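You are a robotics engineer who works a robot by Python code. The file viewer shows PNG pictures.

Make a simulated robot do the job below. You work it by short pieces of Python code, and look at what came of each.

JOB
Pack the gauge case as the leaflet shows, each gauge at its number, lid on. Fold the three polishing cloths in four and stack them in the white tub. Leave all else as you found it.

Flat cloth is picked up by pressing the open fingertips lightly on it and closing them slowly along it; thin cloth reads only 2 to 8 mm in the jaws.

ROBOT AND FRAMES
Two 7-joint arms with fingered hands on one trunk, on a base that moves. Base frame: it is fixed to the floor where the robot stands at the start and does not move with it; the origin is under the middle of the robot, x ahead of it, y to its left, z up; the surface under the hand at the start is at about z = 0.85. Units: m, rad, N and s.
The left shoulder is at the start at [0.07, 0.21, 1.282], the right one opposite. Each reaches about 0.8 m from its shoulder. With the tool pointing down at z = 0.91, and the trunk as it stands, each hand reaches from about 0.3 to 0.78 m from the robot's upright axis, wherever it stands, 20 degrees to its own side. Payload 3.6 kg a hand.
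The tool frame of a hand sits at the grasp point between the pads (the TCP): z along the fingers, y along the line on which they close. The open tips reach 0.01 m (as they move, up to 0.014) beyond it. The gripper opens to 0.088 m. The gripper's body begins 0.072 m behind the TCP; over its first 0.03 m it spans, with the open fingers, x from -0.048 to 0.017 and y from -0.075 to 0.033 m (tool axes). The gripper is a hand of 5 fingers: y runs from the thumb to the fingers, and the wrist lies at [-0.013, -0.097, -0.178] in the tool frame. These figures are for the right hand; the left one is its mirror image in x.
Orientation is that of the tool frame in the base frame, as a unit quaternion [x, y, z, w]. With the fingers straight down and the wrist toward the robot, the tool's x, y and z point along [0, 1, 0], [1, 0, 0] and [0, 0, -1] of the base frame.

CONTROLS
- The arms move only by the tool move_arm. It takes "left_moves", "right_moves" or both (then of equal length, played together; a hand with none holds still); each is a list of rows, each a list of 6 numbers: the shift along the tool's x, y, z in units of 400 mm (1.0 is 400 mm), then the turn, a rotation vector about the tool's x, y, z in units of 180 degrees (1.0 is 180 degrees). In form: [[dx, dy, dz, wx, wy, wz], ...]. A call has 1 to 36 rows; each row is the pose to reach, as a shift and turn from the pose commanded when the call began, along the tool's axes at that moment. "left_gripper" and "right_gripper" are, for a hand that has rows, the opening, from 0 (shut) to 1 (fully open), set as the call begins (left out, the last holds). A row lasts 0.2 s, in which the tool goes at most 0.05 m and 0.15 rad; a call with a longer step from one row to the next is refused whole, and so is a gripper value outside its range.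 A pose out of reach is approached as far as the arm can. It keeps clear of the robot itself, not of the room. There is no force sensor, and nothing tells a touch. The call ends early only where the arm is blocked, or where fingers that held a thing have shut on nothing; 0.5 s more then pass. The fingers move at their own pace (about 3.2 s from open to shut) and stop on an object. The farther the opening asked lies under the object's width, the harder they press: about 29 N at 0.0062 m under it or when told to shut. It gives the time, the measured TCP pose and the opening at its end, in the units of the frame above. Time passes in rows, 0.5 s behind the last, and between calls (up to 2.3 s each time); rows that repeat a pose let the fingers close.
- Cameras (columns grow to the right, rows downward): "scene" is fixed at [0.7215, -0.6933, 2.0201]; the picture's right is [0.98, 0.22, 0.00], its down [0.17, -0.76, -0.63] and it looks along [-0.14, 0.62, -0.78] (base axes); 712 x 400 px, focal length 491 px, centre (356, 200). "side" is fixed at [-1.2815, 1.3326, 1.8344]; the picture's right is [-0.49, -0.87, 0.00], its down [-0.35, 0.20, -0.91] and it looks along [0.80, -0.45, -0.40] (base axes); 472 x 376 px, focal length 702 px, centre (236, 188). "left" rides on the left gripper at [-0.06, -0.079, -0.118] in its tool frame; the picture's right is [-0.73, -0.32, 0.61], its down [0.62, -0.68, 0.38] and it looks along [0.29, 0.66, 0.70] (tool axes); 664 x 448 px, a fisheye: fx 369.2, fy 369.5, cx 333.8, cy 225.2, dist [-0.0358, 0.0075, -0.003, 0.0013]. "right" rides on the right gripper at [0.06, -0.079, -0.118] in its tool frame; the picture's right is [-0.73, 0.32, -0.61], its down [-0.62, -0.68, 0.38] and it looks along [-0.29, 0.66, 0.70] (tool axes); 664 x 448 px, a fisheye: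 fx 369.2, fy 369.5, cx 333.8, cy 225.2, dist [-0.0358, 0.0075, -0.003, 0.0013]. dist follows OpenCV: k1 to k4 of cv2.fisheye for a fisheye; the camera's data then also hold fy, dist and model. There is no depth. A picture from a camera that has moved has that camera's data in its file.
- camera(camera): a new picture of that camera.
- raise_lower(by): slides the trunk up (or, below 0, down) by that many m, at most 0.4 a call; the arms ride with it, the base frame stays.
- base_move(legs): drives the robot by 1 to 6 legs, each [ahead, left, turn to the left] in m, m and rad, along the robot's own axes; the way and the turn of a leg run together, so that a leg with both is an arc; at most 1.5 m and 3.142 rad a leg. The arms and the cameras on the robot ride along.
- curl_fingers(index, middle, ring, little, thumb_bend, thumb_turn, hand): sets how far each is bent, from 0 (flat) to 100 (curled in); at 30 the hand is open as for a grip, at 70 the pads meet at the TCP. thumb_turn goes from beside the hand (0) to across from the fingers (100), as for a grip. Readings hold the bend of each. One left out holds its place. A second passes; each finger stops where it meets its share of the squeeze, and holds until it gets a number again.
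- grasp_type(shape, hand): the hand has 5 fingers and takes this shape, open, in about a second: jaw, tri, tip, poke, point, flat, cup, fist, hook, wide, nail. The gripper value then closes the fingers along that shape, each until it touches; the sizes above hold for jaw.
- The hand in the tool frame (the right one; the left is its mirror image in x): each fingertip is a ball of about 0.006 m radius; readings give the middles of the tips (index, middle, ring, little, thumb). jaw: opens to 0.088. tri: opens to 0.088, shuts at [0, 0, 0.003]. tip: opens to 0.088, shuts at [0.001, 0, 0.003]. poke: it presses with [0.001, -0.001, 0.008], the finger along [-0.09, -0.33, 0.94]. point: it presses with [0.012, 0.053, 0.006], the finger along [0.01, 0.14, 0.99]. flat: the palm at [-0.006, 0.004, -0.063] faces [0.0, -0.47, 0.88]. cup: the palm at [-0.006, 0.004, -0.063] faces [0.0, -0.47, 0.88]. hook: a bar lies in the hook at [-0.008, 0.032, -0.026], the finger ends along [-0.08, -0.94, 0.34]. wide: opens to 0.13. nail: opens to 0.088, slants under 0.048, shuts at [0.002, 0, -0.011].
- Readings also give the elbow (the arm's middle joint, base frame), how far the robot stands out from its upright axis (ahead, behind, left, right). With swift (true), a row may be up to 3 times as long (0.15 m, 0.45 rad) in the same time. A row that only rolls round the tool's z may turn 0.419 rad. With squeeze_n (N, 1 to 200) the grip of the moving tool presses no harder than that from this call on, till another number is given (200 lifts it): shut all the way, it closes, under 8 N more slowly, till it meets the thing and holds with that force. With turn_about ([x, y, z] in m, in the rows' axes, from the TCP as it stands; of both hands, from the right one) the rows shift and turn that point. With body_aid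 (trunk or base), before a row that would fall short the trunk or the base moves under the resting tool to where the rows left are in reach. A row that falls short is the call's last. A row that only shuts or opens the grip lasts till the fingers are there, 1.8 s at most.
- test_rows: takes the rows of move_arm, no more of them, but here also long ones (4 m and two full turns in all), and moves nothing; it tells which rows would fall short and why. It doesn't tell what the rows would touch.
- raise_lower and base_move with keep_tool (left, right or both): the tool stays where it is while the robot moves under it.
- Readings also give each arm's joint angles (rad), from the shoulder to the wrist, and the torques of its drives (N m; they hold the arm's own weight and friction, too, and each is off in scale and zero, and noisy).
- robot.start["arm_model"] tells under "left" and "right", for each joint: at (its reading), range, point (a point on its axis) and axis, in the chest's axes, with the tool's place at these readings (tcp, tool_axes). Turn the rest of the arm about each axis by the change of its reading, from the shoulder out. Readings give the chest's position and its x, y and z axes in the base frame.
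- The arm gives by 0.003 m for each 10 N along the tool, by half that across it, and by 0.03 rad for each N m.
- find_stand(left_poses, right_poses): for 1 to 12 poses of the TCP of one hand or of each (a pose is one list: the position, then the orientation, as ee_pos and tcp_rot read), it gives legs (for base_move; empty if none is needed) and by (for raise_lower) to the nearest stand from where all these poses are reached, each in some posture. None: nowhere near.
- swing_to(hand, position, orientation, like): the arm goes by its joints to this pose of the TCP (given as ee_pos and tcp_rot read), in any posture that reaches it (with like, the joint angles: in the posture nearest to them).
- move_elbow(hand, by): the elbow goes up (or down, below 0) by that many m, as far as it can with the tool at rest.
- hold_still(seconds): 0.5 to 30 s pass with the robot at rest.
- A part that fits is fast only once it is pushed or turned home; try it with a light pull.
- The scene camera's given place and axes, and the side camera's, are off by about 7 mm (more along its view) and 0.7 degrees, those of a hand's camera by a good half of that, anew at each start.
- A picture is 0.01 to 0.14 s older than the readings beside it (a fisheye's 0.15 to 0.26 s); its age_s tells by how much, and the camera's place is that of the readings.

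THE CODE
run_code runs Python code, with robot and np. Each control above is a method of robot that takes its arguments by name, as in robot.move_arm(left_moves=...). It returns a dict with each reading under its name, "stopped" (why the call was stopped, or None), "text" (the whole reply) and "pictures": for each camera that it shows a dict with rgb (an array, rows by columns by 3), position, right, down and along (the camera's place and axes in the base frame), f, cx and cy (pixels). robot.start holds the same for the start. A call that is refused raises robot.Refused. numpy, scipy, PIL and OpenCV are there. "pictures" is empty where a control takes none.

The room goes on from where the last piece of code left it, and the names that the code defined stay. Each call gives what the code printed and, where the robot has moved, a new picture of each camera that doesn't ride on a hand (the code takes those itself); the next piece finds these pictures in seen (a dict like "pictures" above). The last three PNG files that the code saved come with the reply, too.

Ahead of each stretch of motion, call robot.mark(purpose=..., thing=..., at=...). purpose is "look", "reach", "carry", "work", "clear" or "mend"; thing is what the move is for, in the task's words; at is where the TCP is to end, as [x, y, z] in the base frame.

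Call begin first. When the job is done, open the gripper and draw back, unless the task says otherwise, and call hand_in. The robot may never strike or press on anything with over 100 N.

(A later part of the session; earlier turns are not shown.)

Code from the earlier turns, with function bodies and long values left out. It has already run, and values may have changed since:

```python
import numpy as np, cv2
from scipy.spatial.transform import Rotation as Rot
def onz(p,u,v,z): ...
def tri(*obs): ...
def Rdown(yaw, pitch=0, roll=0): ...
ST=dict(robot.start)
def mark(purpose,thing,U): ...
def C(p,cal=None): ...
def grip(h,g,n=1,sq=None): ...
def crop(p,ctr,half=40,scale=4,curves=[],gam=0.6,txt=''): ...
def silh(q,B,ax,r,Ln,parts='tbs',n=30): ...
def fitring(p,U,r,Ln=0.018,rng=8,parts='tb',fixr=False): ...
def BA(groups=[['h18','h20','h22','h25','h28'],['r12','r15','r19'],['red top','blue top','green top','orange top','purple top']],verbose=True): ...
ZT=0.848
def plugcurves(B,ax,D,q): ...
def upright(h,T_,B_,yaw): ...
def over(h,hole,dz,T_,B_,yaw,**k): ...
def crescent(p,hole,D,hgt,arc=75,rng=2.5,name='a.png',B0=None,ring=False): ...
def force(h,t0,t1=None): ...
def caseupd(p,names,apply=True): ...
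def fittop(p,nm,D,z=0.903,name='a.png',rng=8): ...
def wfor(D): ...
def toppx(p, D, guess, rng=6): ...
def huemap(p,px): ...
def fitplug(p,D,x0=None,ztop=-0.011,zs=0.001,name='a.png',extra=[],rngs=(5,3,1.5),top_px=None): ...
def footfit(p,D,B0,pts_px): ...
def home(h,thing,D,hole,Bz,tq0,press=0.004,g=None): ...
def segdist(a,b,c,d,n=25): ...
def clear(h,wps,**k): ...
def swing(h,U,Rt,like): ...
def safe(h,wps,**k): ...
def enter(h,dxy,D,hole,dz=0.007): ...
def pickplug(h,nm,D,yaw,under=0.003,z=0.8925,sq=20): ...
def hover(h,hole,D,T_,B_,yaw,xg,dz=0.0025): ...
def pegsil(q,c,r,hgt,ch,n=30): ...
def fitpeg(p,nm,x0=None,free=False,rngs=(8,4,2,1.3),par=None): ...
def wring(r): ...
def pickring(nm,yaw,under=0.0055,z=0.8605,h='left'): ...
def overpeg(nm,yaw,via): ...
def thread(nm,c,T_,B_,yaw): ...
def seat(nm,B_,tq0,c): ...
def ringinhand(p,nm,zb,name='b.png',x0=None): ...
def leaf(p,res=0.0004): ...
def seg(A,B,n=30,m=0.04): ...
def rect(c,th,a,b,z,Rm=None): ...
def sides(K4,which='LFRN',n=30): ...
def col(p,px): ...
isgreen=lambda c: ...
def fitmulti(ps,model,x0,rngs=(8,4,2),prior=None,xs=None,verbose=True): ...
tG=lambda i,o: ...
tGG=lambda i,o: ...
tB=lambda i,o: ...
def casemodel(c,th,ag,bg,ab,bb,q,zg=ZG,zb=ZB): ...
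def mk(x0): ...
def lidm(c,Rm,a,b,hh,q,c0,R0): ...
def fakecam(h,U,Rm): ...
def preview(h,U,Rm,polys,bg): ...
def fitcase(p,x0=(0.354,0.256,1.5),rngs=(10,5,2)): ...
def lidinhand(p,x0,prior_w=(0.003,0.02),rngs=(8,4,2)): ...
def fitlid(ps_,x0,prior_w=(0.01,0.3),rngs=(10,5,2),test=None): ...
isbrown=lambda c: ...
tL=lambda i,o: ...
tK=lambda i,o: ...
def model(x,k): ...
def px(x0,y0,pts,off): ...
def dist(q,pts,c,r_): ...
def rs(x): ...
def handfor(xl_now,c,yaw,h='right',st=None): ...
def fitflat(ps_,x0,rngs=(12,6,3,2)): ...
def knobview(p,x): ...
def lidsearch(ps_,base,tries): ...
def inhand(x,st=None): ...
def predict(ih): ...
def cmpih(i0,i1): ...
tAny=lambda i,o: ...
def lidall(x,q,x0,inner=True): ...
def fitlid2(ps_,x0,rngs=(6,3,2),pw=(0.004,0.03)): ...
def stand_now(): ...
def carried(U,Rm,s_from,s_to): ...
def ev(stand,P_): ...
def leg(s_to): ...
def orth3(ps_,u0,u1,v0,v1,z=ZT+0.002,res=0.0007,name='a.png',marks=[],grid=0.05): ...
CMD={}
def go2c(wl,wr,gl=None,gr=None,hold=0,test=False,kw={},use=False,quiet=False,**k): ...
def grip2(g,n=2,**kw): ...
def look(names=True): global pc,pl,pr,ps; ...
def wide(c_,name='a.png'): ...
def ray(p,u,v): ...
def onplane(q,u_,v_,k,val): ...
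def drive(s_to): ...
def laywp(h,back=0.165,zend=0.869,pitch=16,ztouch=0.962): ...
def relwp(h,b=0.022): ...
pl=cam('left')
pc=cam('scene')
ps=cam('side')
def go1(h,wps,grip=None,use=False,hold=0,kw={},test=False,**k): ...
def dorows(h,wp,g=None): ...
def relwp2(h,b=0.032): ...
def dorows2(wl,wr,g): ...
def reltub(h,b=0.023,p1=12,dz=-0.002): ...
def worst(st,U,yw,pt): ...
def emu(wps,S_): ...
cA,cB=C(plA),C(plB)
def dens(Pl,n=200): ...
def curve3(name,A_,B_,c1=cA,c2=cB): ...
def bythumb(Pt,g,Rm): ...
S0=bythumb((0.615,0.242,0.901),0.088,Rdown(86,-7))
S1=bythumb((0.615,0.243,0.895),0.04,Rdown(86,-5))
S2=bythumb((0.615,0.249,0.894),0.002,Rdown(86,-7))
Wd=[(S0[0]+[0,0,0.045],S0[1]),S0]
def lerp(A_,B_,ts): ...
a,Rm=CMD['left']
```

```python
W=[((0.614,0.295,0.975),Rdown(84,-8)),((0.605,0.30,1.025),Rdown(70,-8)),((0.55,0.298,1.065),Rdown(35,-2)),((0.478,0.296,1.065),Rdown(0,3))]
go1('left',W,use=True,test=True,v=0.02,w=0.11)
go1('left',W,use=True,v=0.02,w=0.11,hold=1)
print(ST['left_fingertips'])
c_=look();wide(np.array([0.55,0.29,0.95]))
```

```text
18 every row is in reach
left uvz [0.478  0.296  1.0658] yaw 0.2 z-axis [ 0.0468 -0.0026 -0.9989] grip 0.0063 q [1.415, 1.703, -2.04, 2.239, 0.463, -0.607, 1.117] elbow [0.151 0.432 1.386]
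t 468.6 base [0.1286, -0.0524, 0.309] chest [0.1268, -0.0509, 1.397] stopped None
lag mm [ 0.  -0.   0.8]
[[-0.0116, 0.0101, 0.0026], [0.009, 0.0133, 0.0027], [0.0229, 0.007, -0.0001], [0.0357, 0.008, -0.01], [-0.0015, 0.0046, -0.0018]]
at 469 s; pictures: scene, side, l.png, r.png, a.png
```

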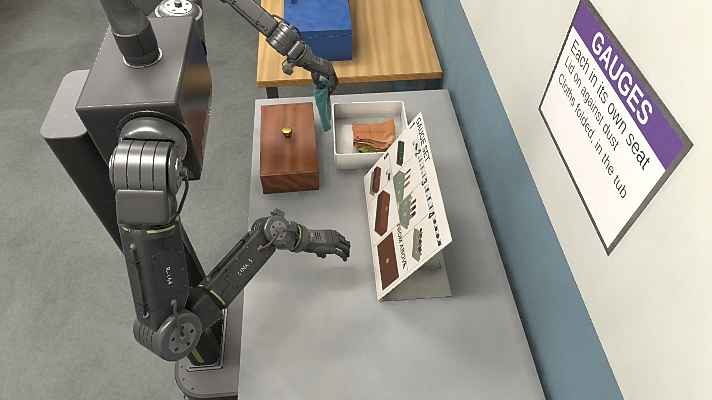

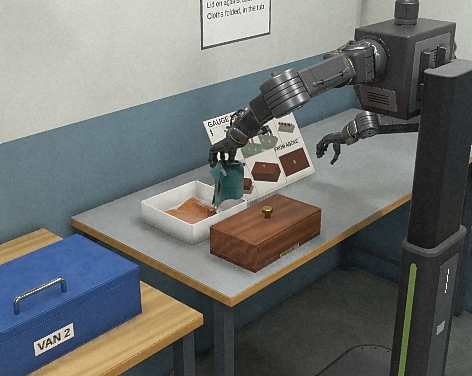

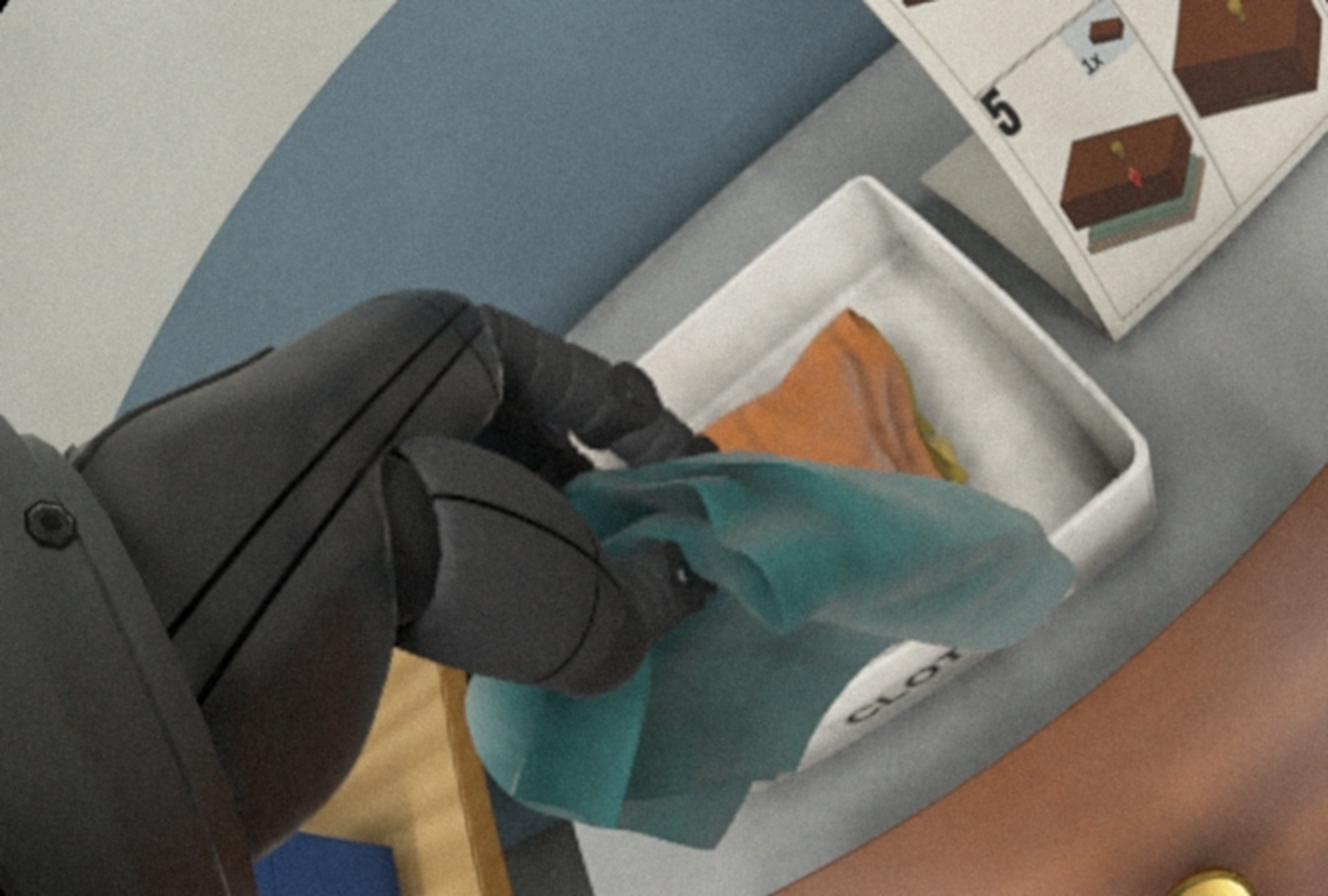

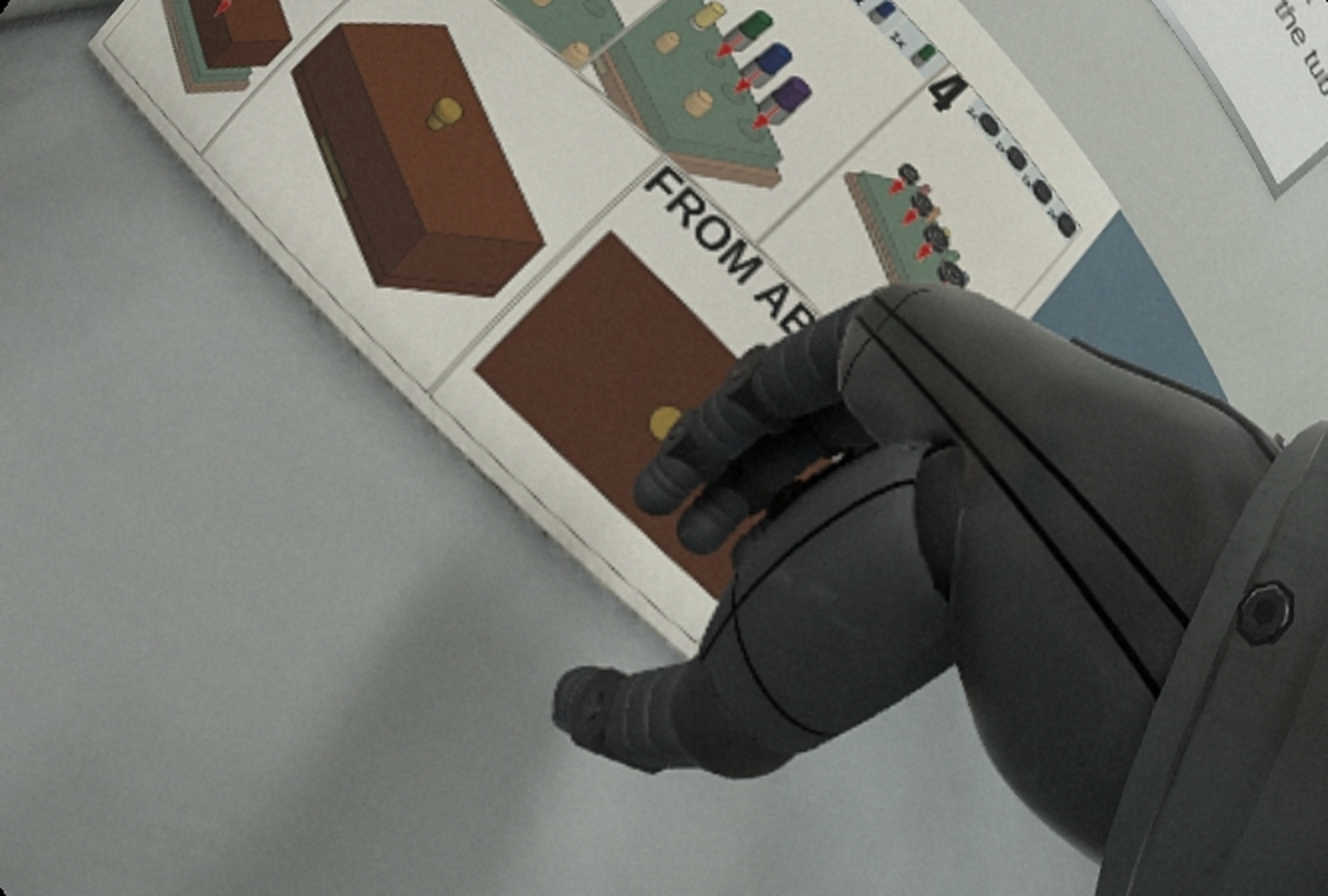

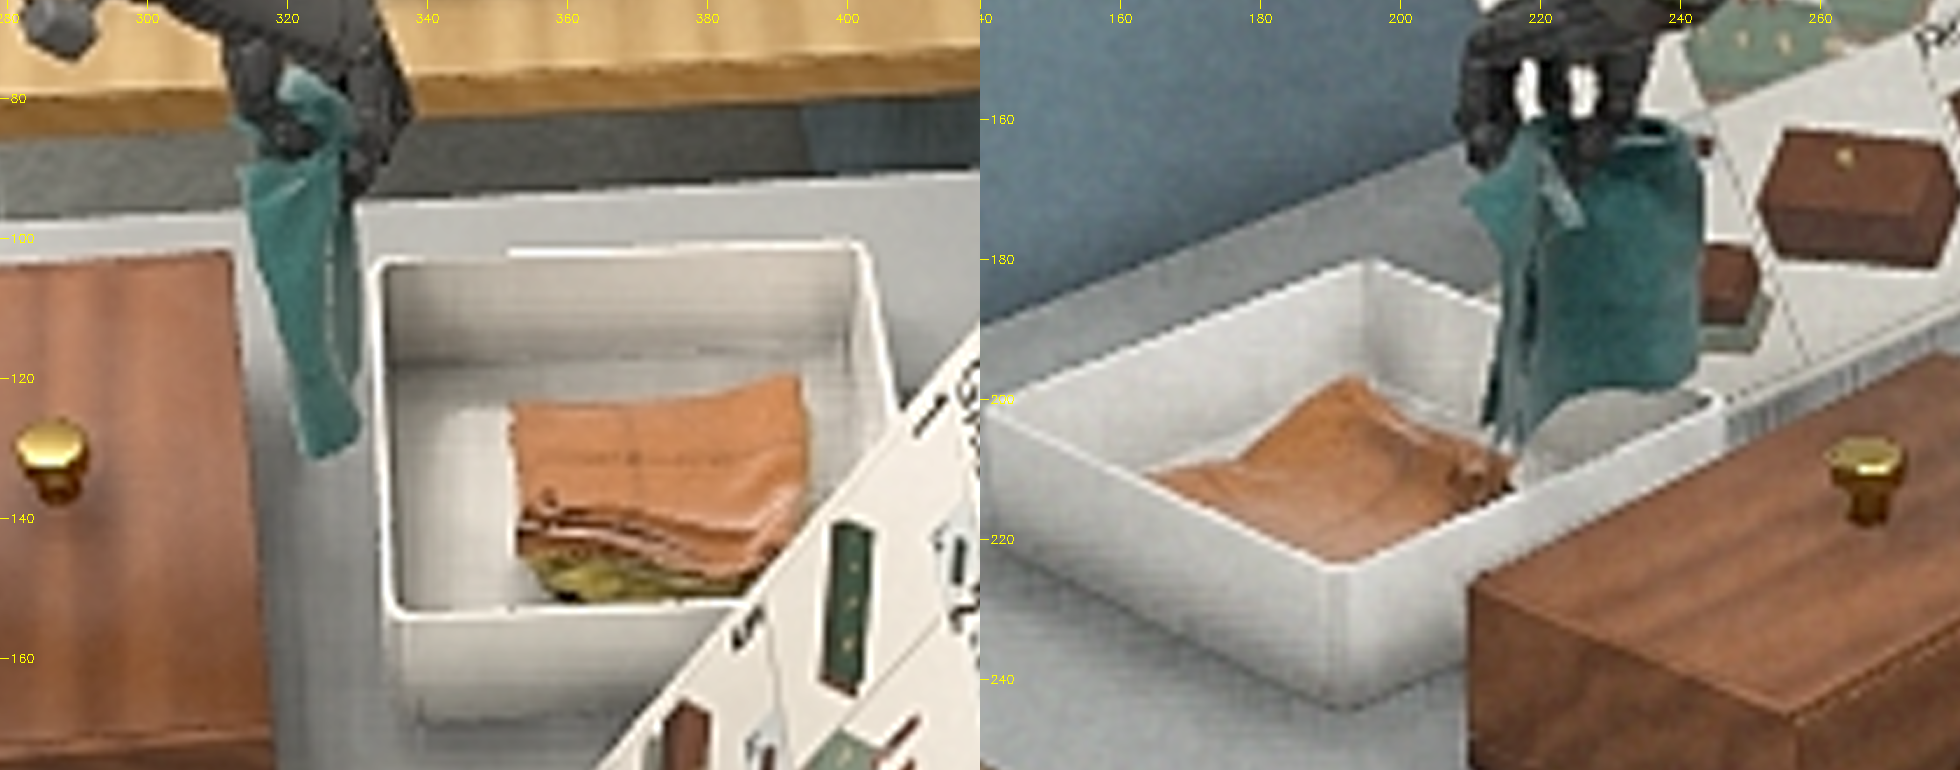

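```python
cs_,cd_,cl_=C(pc),C(ps),C(pl)
print('crease2 bottom',tri((cs_,324,131.5),(cd_,241,199)),tri((cl_,530,305),(cd_,241,199)))
print('crease2 top',tri((cs_,314,91),(cd_,241,163)),tri((cl_,392,314),(cd_,241,163)))
print('left bottom',tri((cl_,357,424),(cd_,217,207)),tri((cl_,357,424),(cd_,212,203)))
print('left top',tri((cl_,310,411),(cd_,226,175)),tri((cl_,257,396),(cd_,209,171.5)))
W2=[((0.476,0.298,0.998),Rdown(0,-3)),((0.518,0.298,0.983),Rdown(0,-6)),((0.562,0.298,0.96),Rdown(0,-9))]
W3=[((0.615,0.298,0.935),Rdown(0,-12)),((0.652,0.298,0.908),Rdown(0,-14))]
go1('left',W2+W3,use=True,test=True,v=0.016,w=0.07,rad=0.02)
```

```text
crease2 bottom (array([0.468 , 0.2393, 0.9569]), [0.0009, 0.0009]) (array([0.4649, 0.239 , 0.9568]), [0.0018, 0.0018])
crease2 top (array([0.4448, 0.2682, 1.0898]), [0.0038, 0.0038]) (array([0.4419, 0.2696, 1.0904]), [0.0025, 0.0025])
left bottom (array([0.4486, 0.3628, 0.9797]), [0.002, 0.002]) (array([0.4549, 0.3656, 0.9861]), [0.0071, 0.0071])
left top (array([0.4414, 0.3279, 1.0681]), [0.0017, 0.0017]) (array([0.4674, 0.3602, 1.0732]), [0.0118, 0.0118])
18 every row is in reach
at 469 s; pictures: scene, side
```

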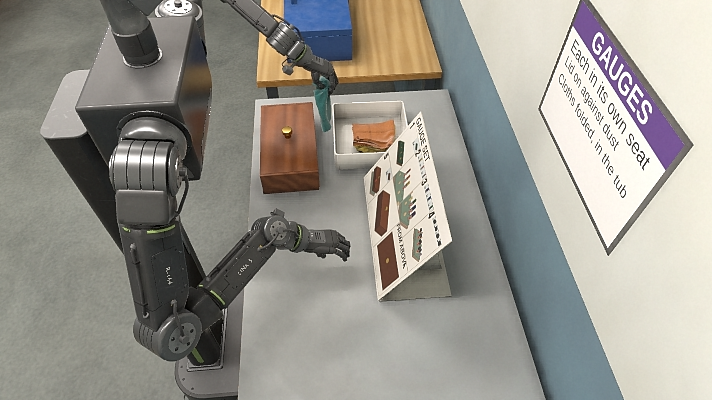

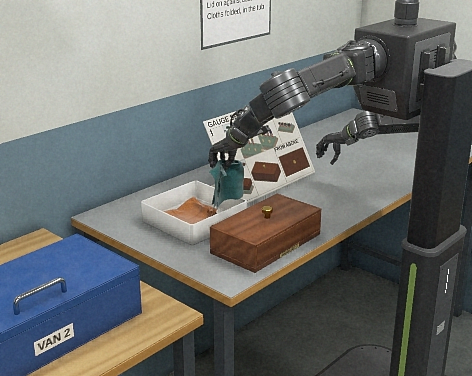

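```python
WA=[((0.60,0.297,1.055),Rdown(0,9)),((0.735,0.297,1.045),Rdown(0,15)),((0.762,0.297,1.025),Rdown(0,16)),((0.76,0.297,0.985),Rdown(0,16))]
WB=[((0.715,0.297,0.972),Rdown(0,17)),((0.678,0.297,0.955),Rdown(0,18))]
WC=[((0.628,0.297,0.93),Rdown(0,18)),((0.598,0.297,0.897),Rdown(0,16))]
go1('left',WA+WB+WC,use=True,test=True,v=0.03,rad=0.02)
mark('mend','teal polishing cloth',WC[-1][0])
go1('left',WA+WB,use=True,v=0.028,rad=0.02,vend=(0.015,0.14))
c_=look();wide(np.array([0.65,0.29,0.92]))
```

```text
19 every row is in reach
left uvz [0.6778 0.2965 0.9548] yaw 0.3 z-axis [ 0.3031 -0.0036 -0.953 ] grip 0.0063 q [0.752, 1.018, -1.386, 1.356, -0.145, -0.318, 1.609] elbow [0.3   0.372 1.265]
t 473.7 base [0.1286, -0.0524, 0.309] chest [0.128, -0.0507, 1.3969] stopped None
lag mm [-0.2 -0.5 -0.2]
at 474 s; pictures: scene, side, l.png, r.png, a.png
```

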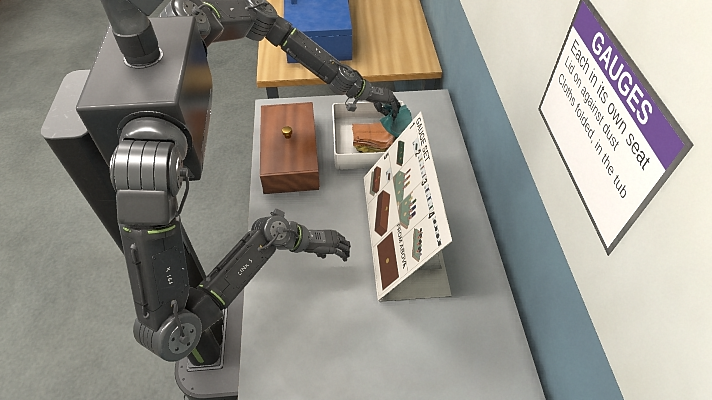

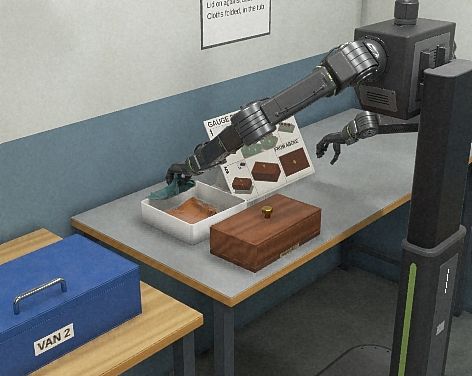

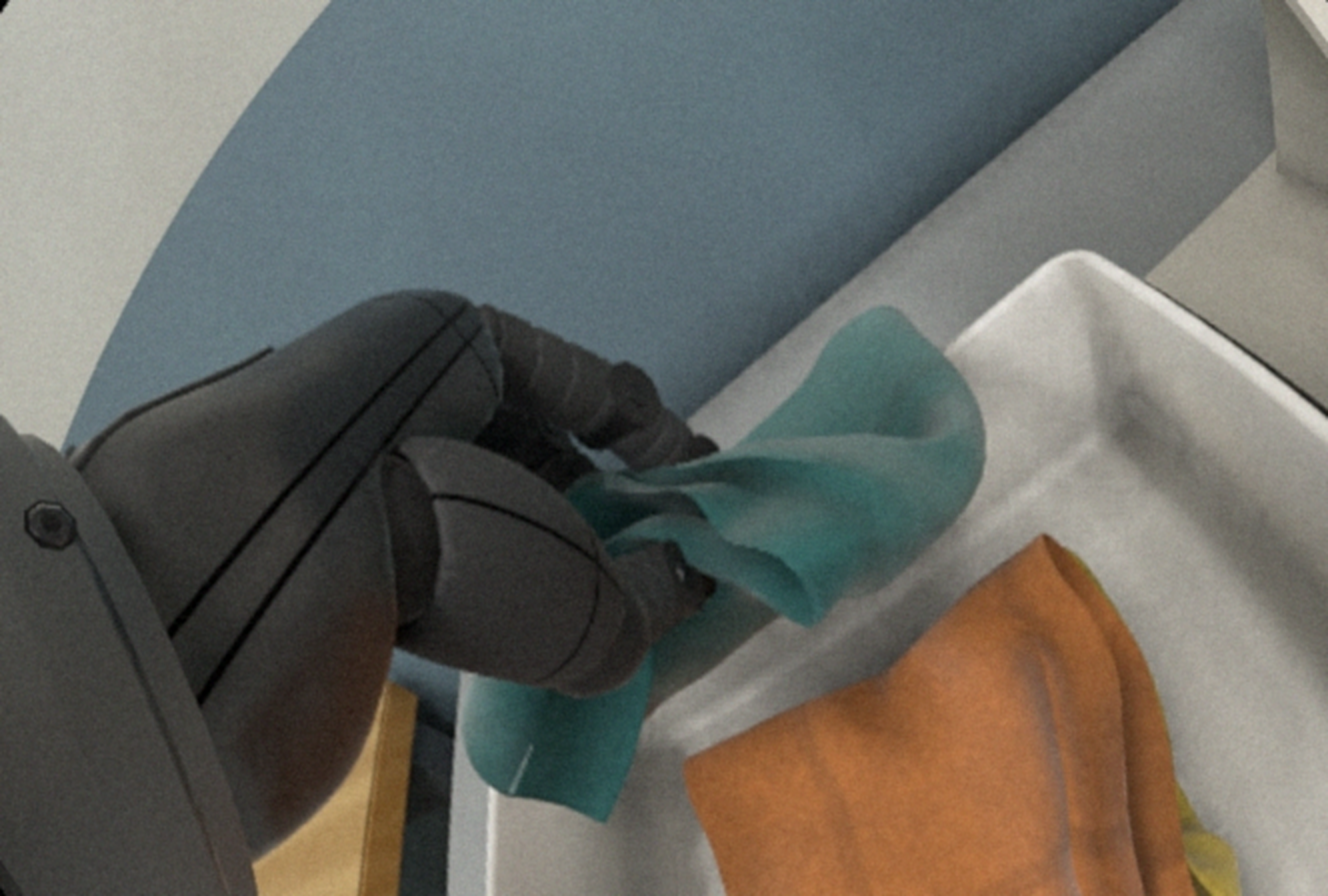

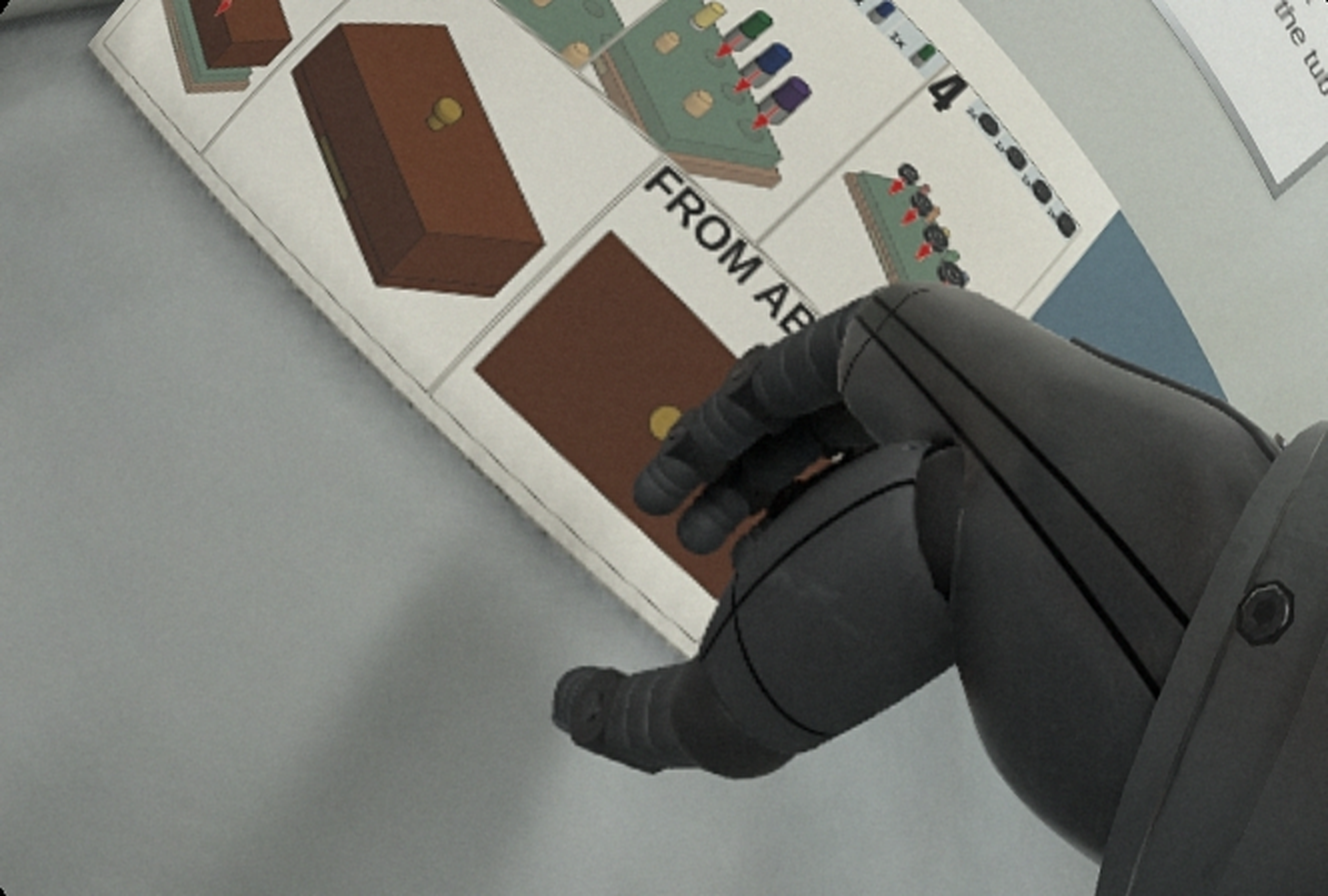

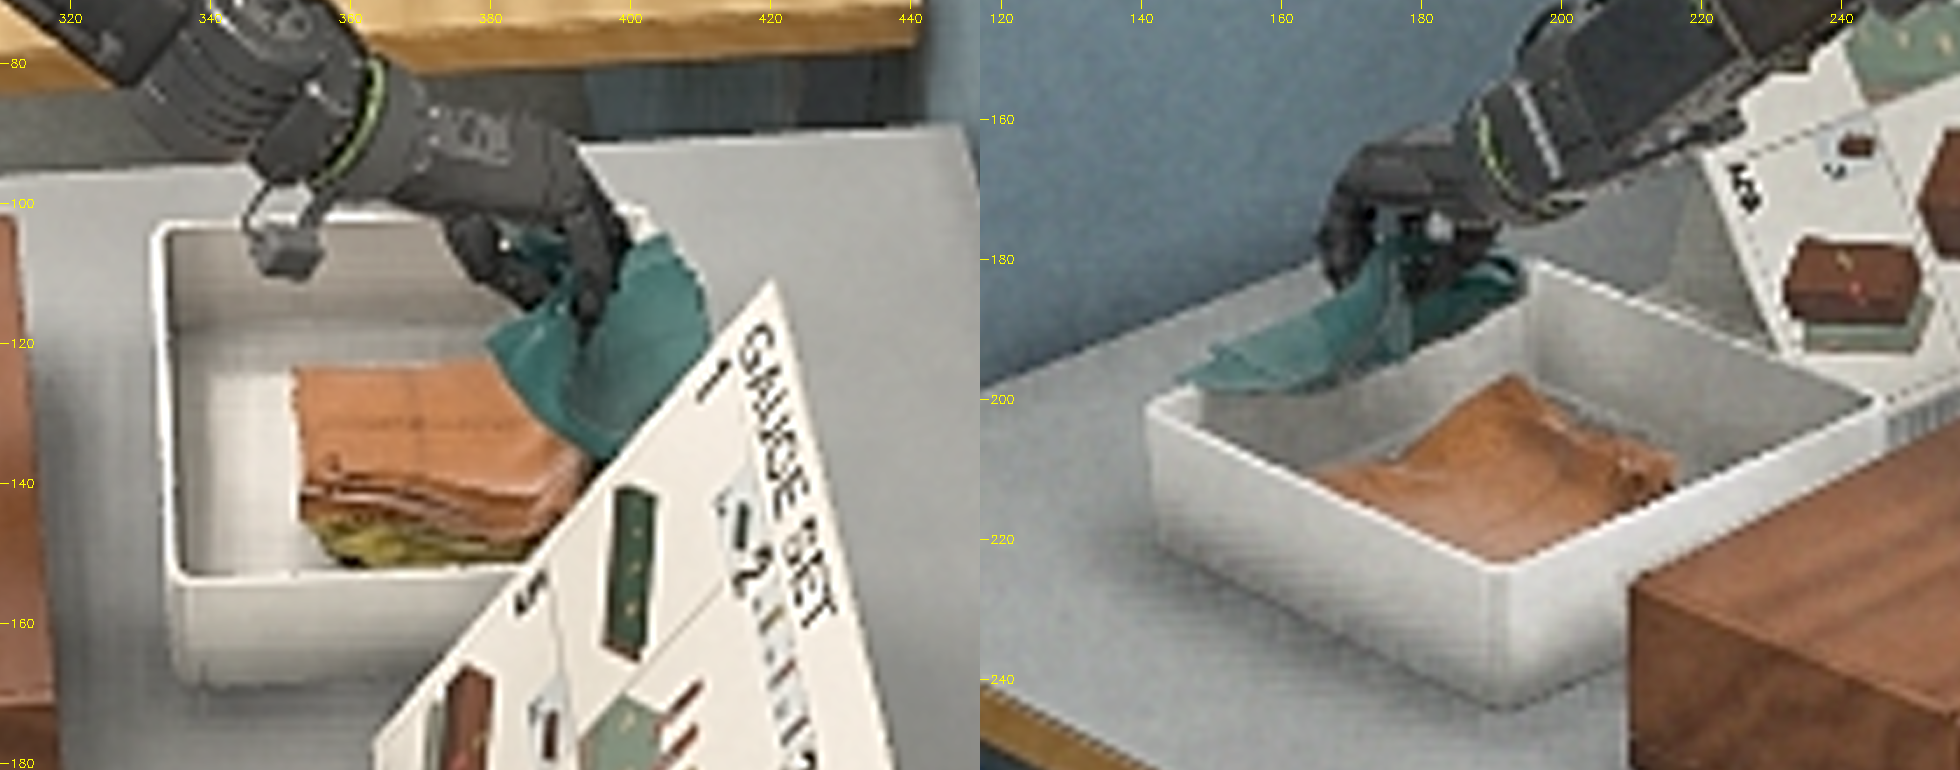

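```python
WC=[((0.625,0.297,0.93),Rdown(0,18)),((0.595,0.297,0.896),Rdown(0,16))]
go1('left',WC,use=True,v=0.014,w=0.07,rad=0.02,hold=1)
c_=look();wide(np.array([0.61,0.29,0.90]))
```

```text
left uvz [0.5948 0.2965 0.896 ] yaw -0.1 z-axis [ 0.2742 -0.0045 -0.9617] grip 0.0063 q [0.4, 1.051, -1.175, 1.435, -0.527, -0.346, 1.868] elbow [0.247 0.378 1.24 ]
t 476.0 base [0.1286, -0.0524, 0.309] chest [0.1275, -0.0508, 1.3973] stopped None
lag mm [-0.2 -0.5  0. ]
at 476 s; pictures: scene, side, l.png, r.png, a.png
```

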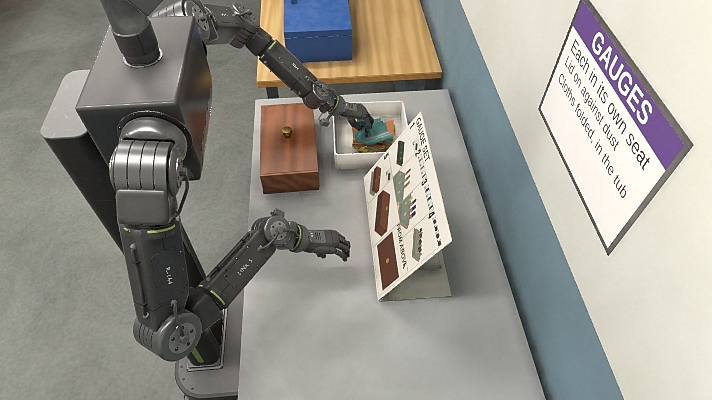

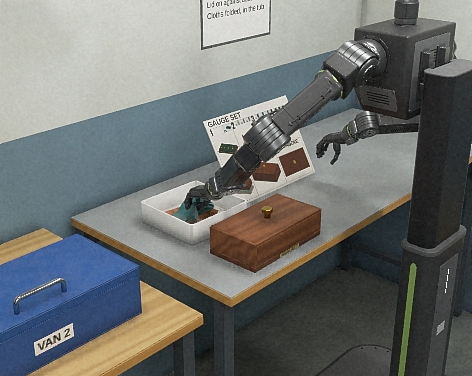

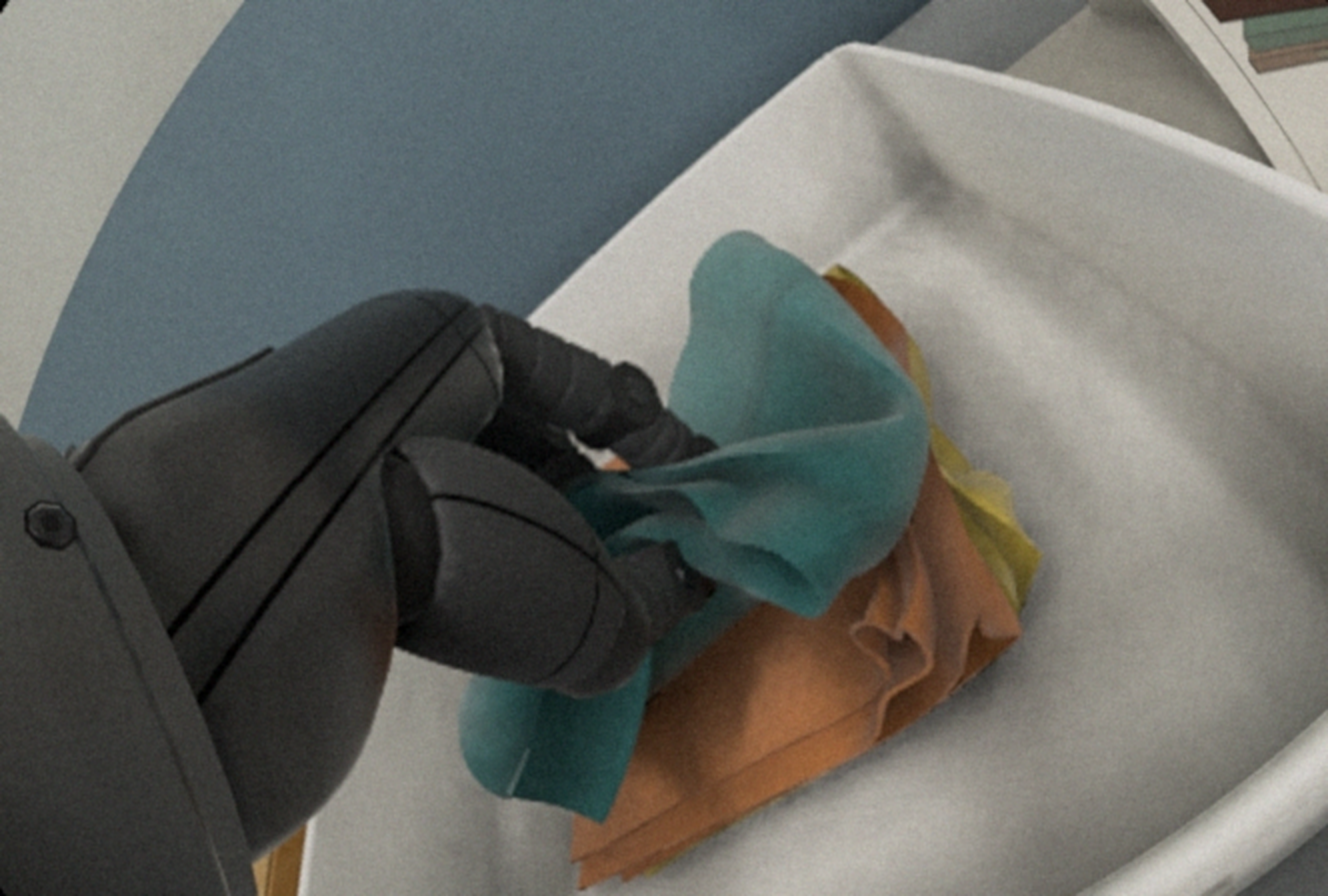

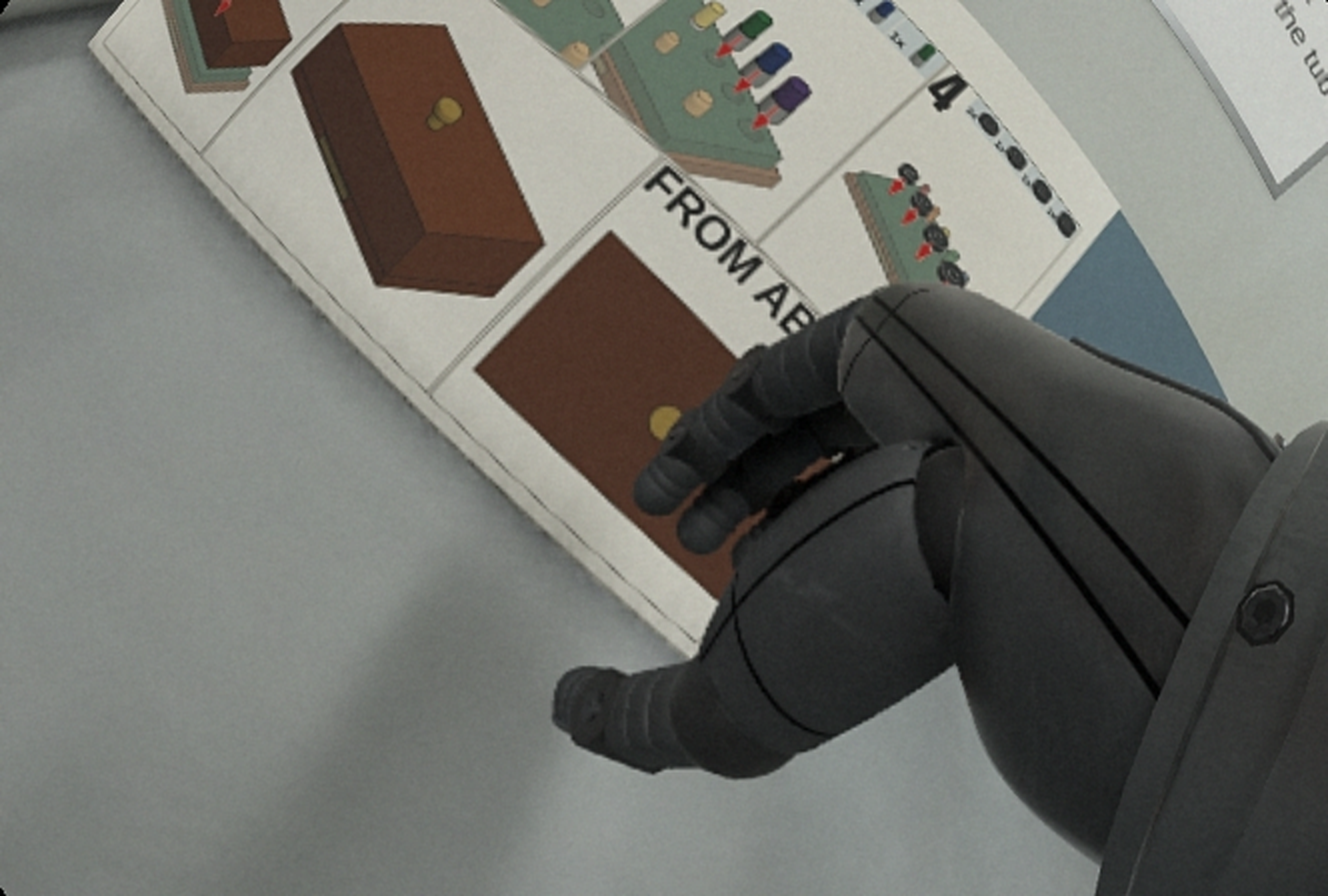

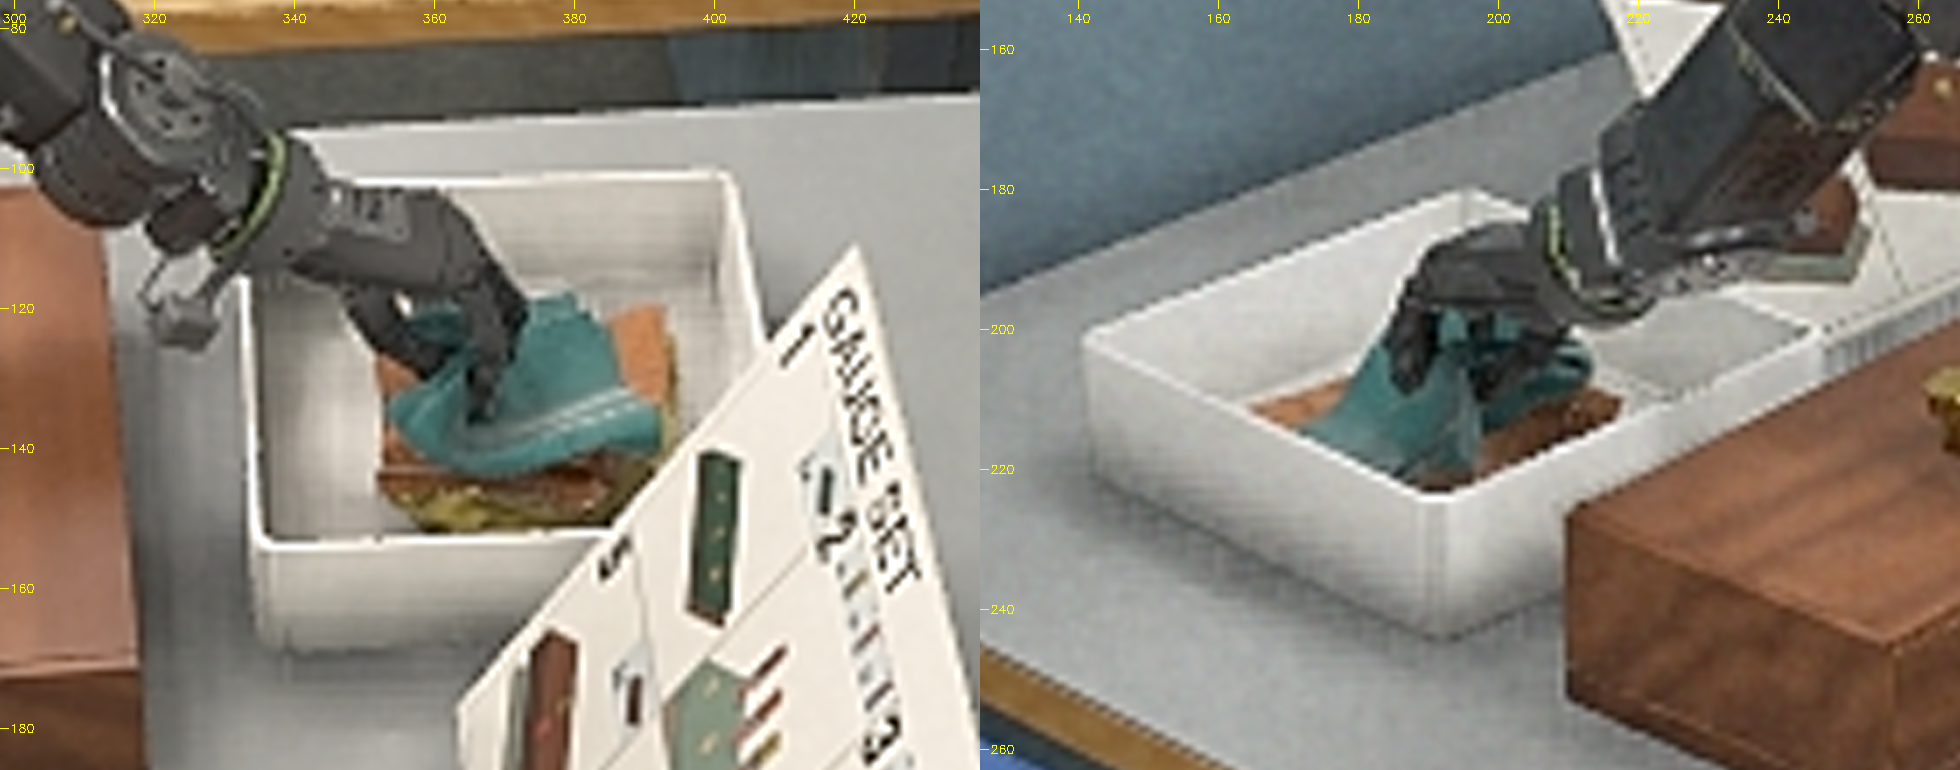

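```python
a,Rm=CMD['left']
wp=[(a+[-0.036*t,0,0.003*t],Rdown(0,16-14*s_)) for t,s_ in((0,0.03),(0.02,0.1),(0.08,0.22),(0.22,0.38),(0.42,0.55),(0.64,0.72),(0.85,0.88),(1.0,1.0))]
b=wp[-1][0]
wp+=[(b+[du,0,dz],Rdown(0,p_)) for du,dz,p_ in((-0.002,0.007,2),(-0.002,0.022,2),(-0.002,0.044,2),(0.0,0.07,2),(0.004,0.092,2),(0.008,0.106,2),(0.01,0.112,2))]
mark('clear','teal polishing cloth',wp[-1][0])
dorows('left',wp,0.03)
c_=look();wide(np.array([0.61,0.29,0.90]))
```

```text
left uvz [0.5687 0.297  1.0107] yaw -0.0 z-axis [ 0.0316  0.001  -0.9995] grip 0.0318 q [1.045, 1.358, -1.681, 1.859, 0.517, -0.545, 1.131] elbow [0.247 0.419 1.348]
t 479.6 base [0.1286, -0.0524, 0.309] chest [0.1275, -0.0507, 1.3972] stopped None
at 480 s; pictures: scene, side, l.png, r.png, a.png
```

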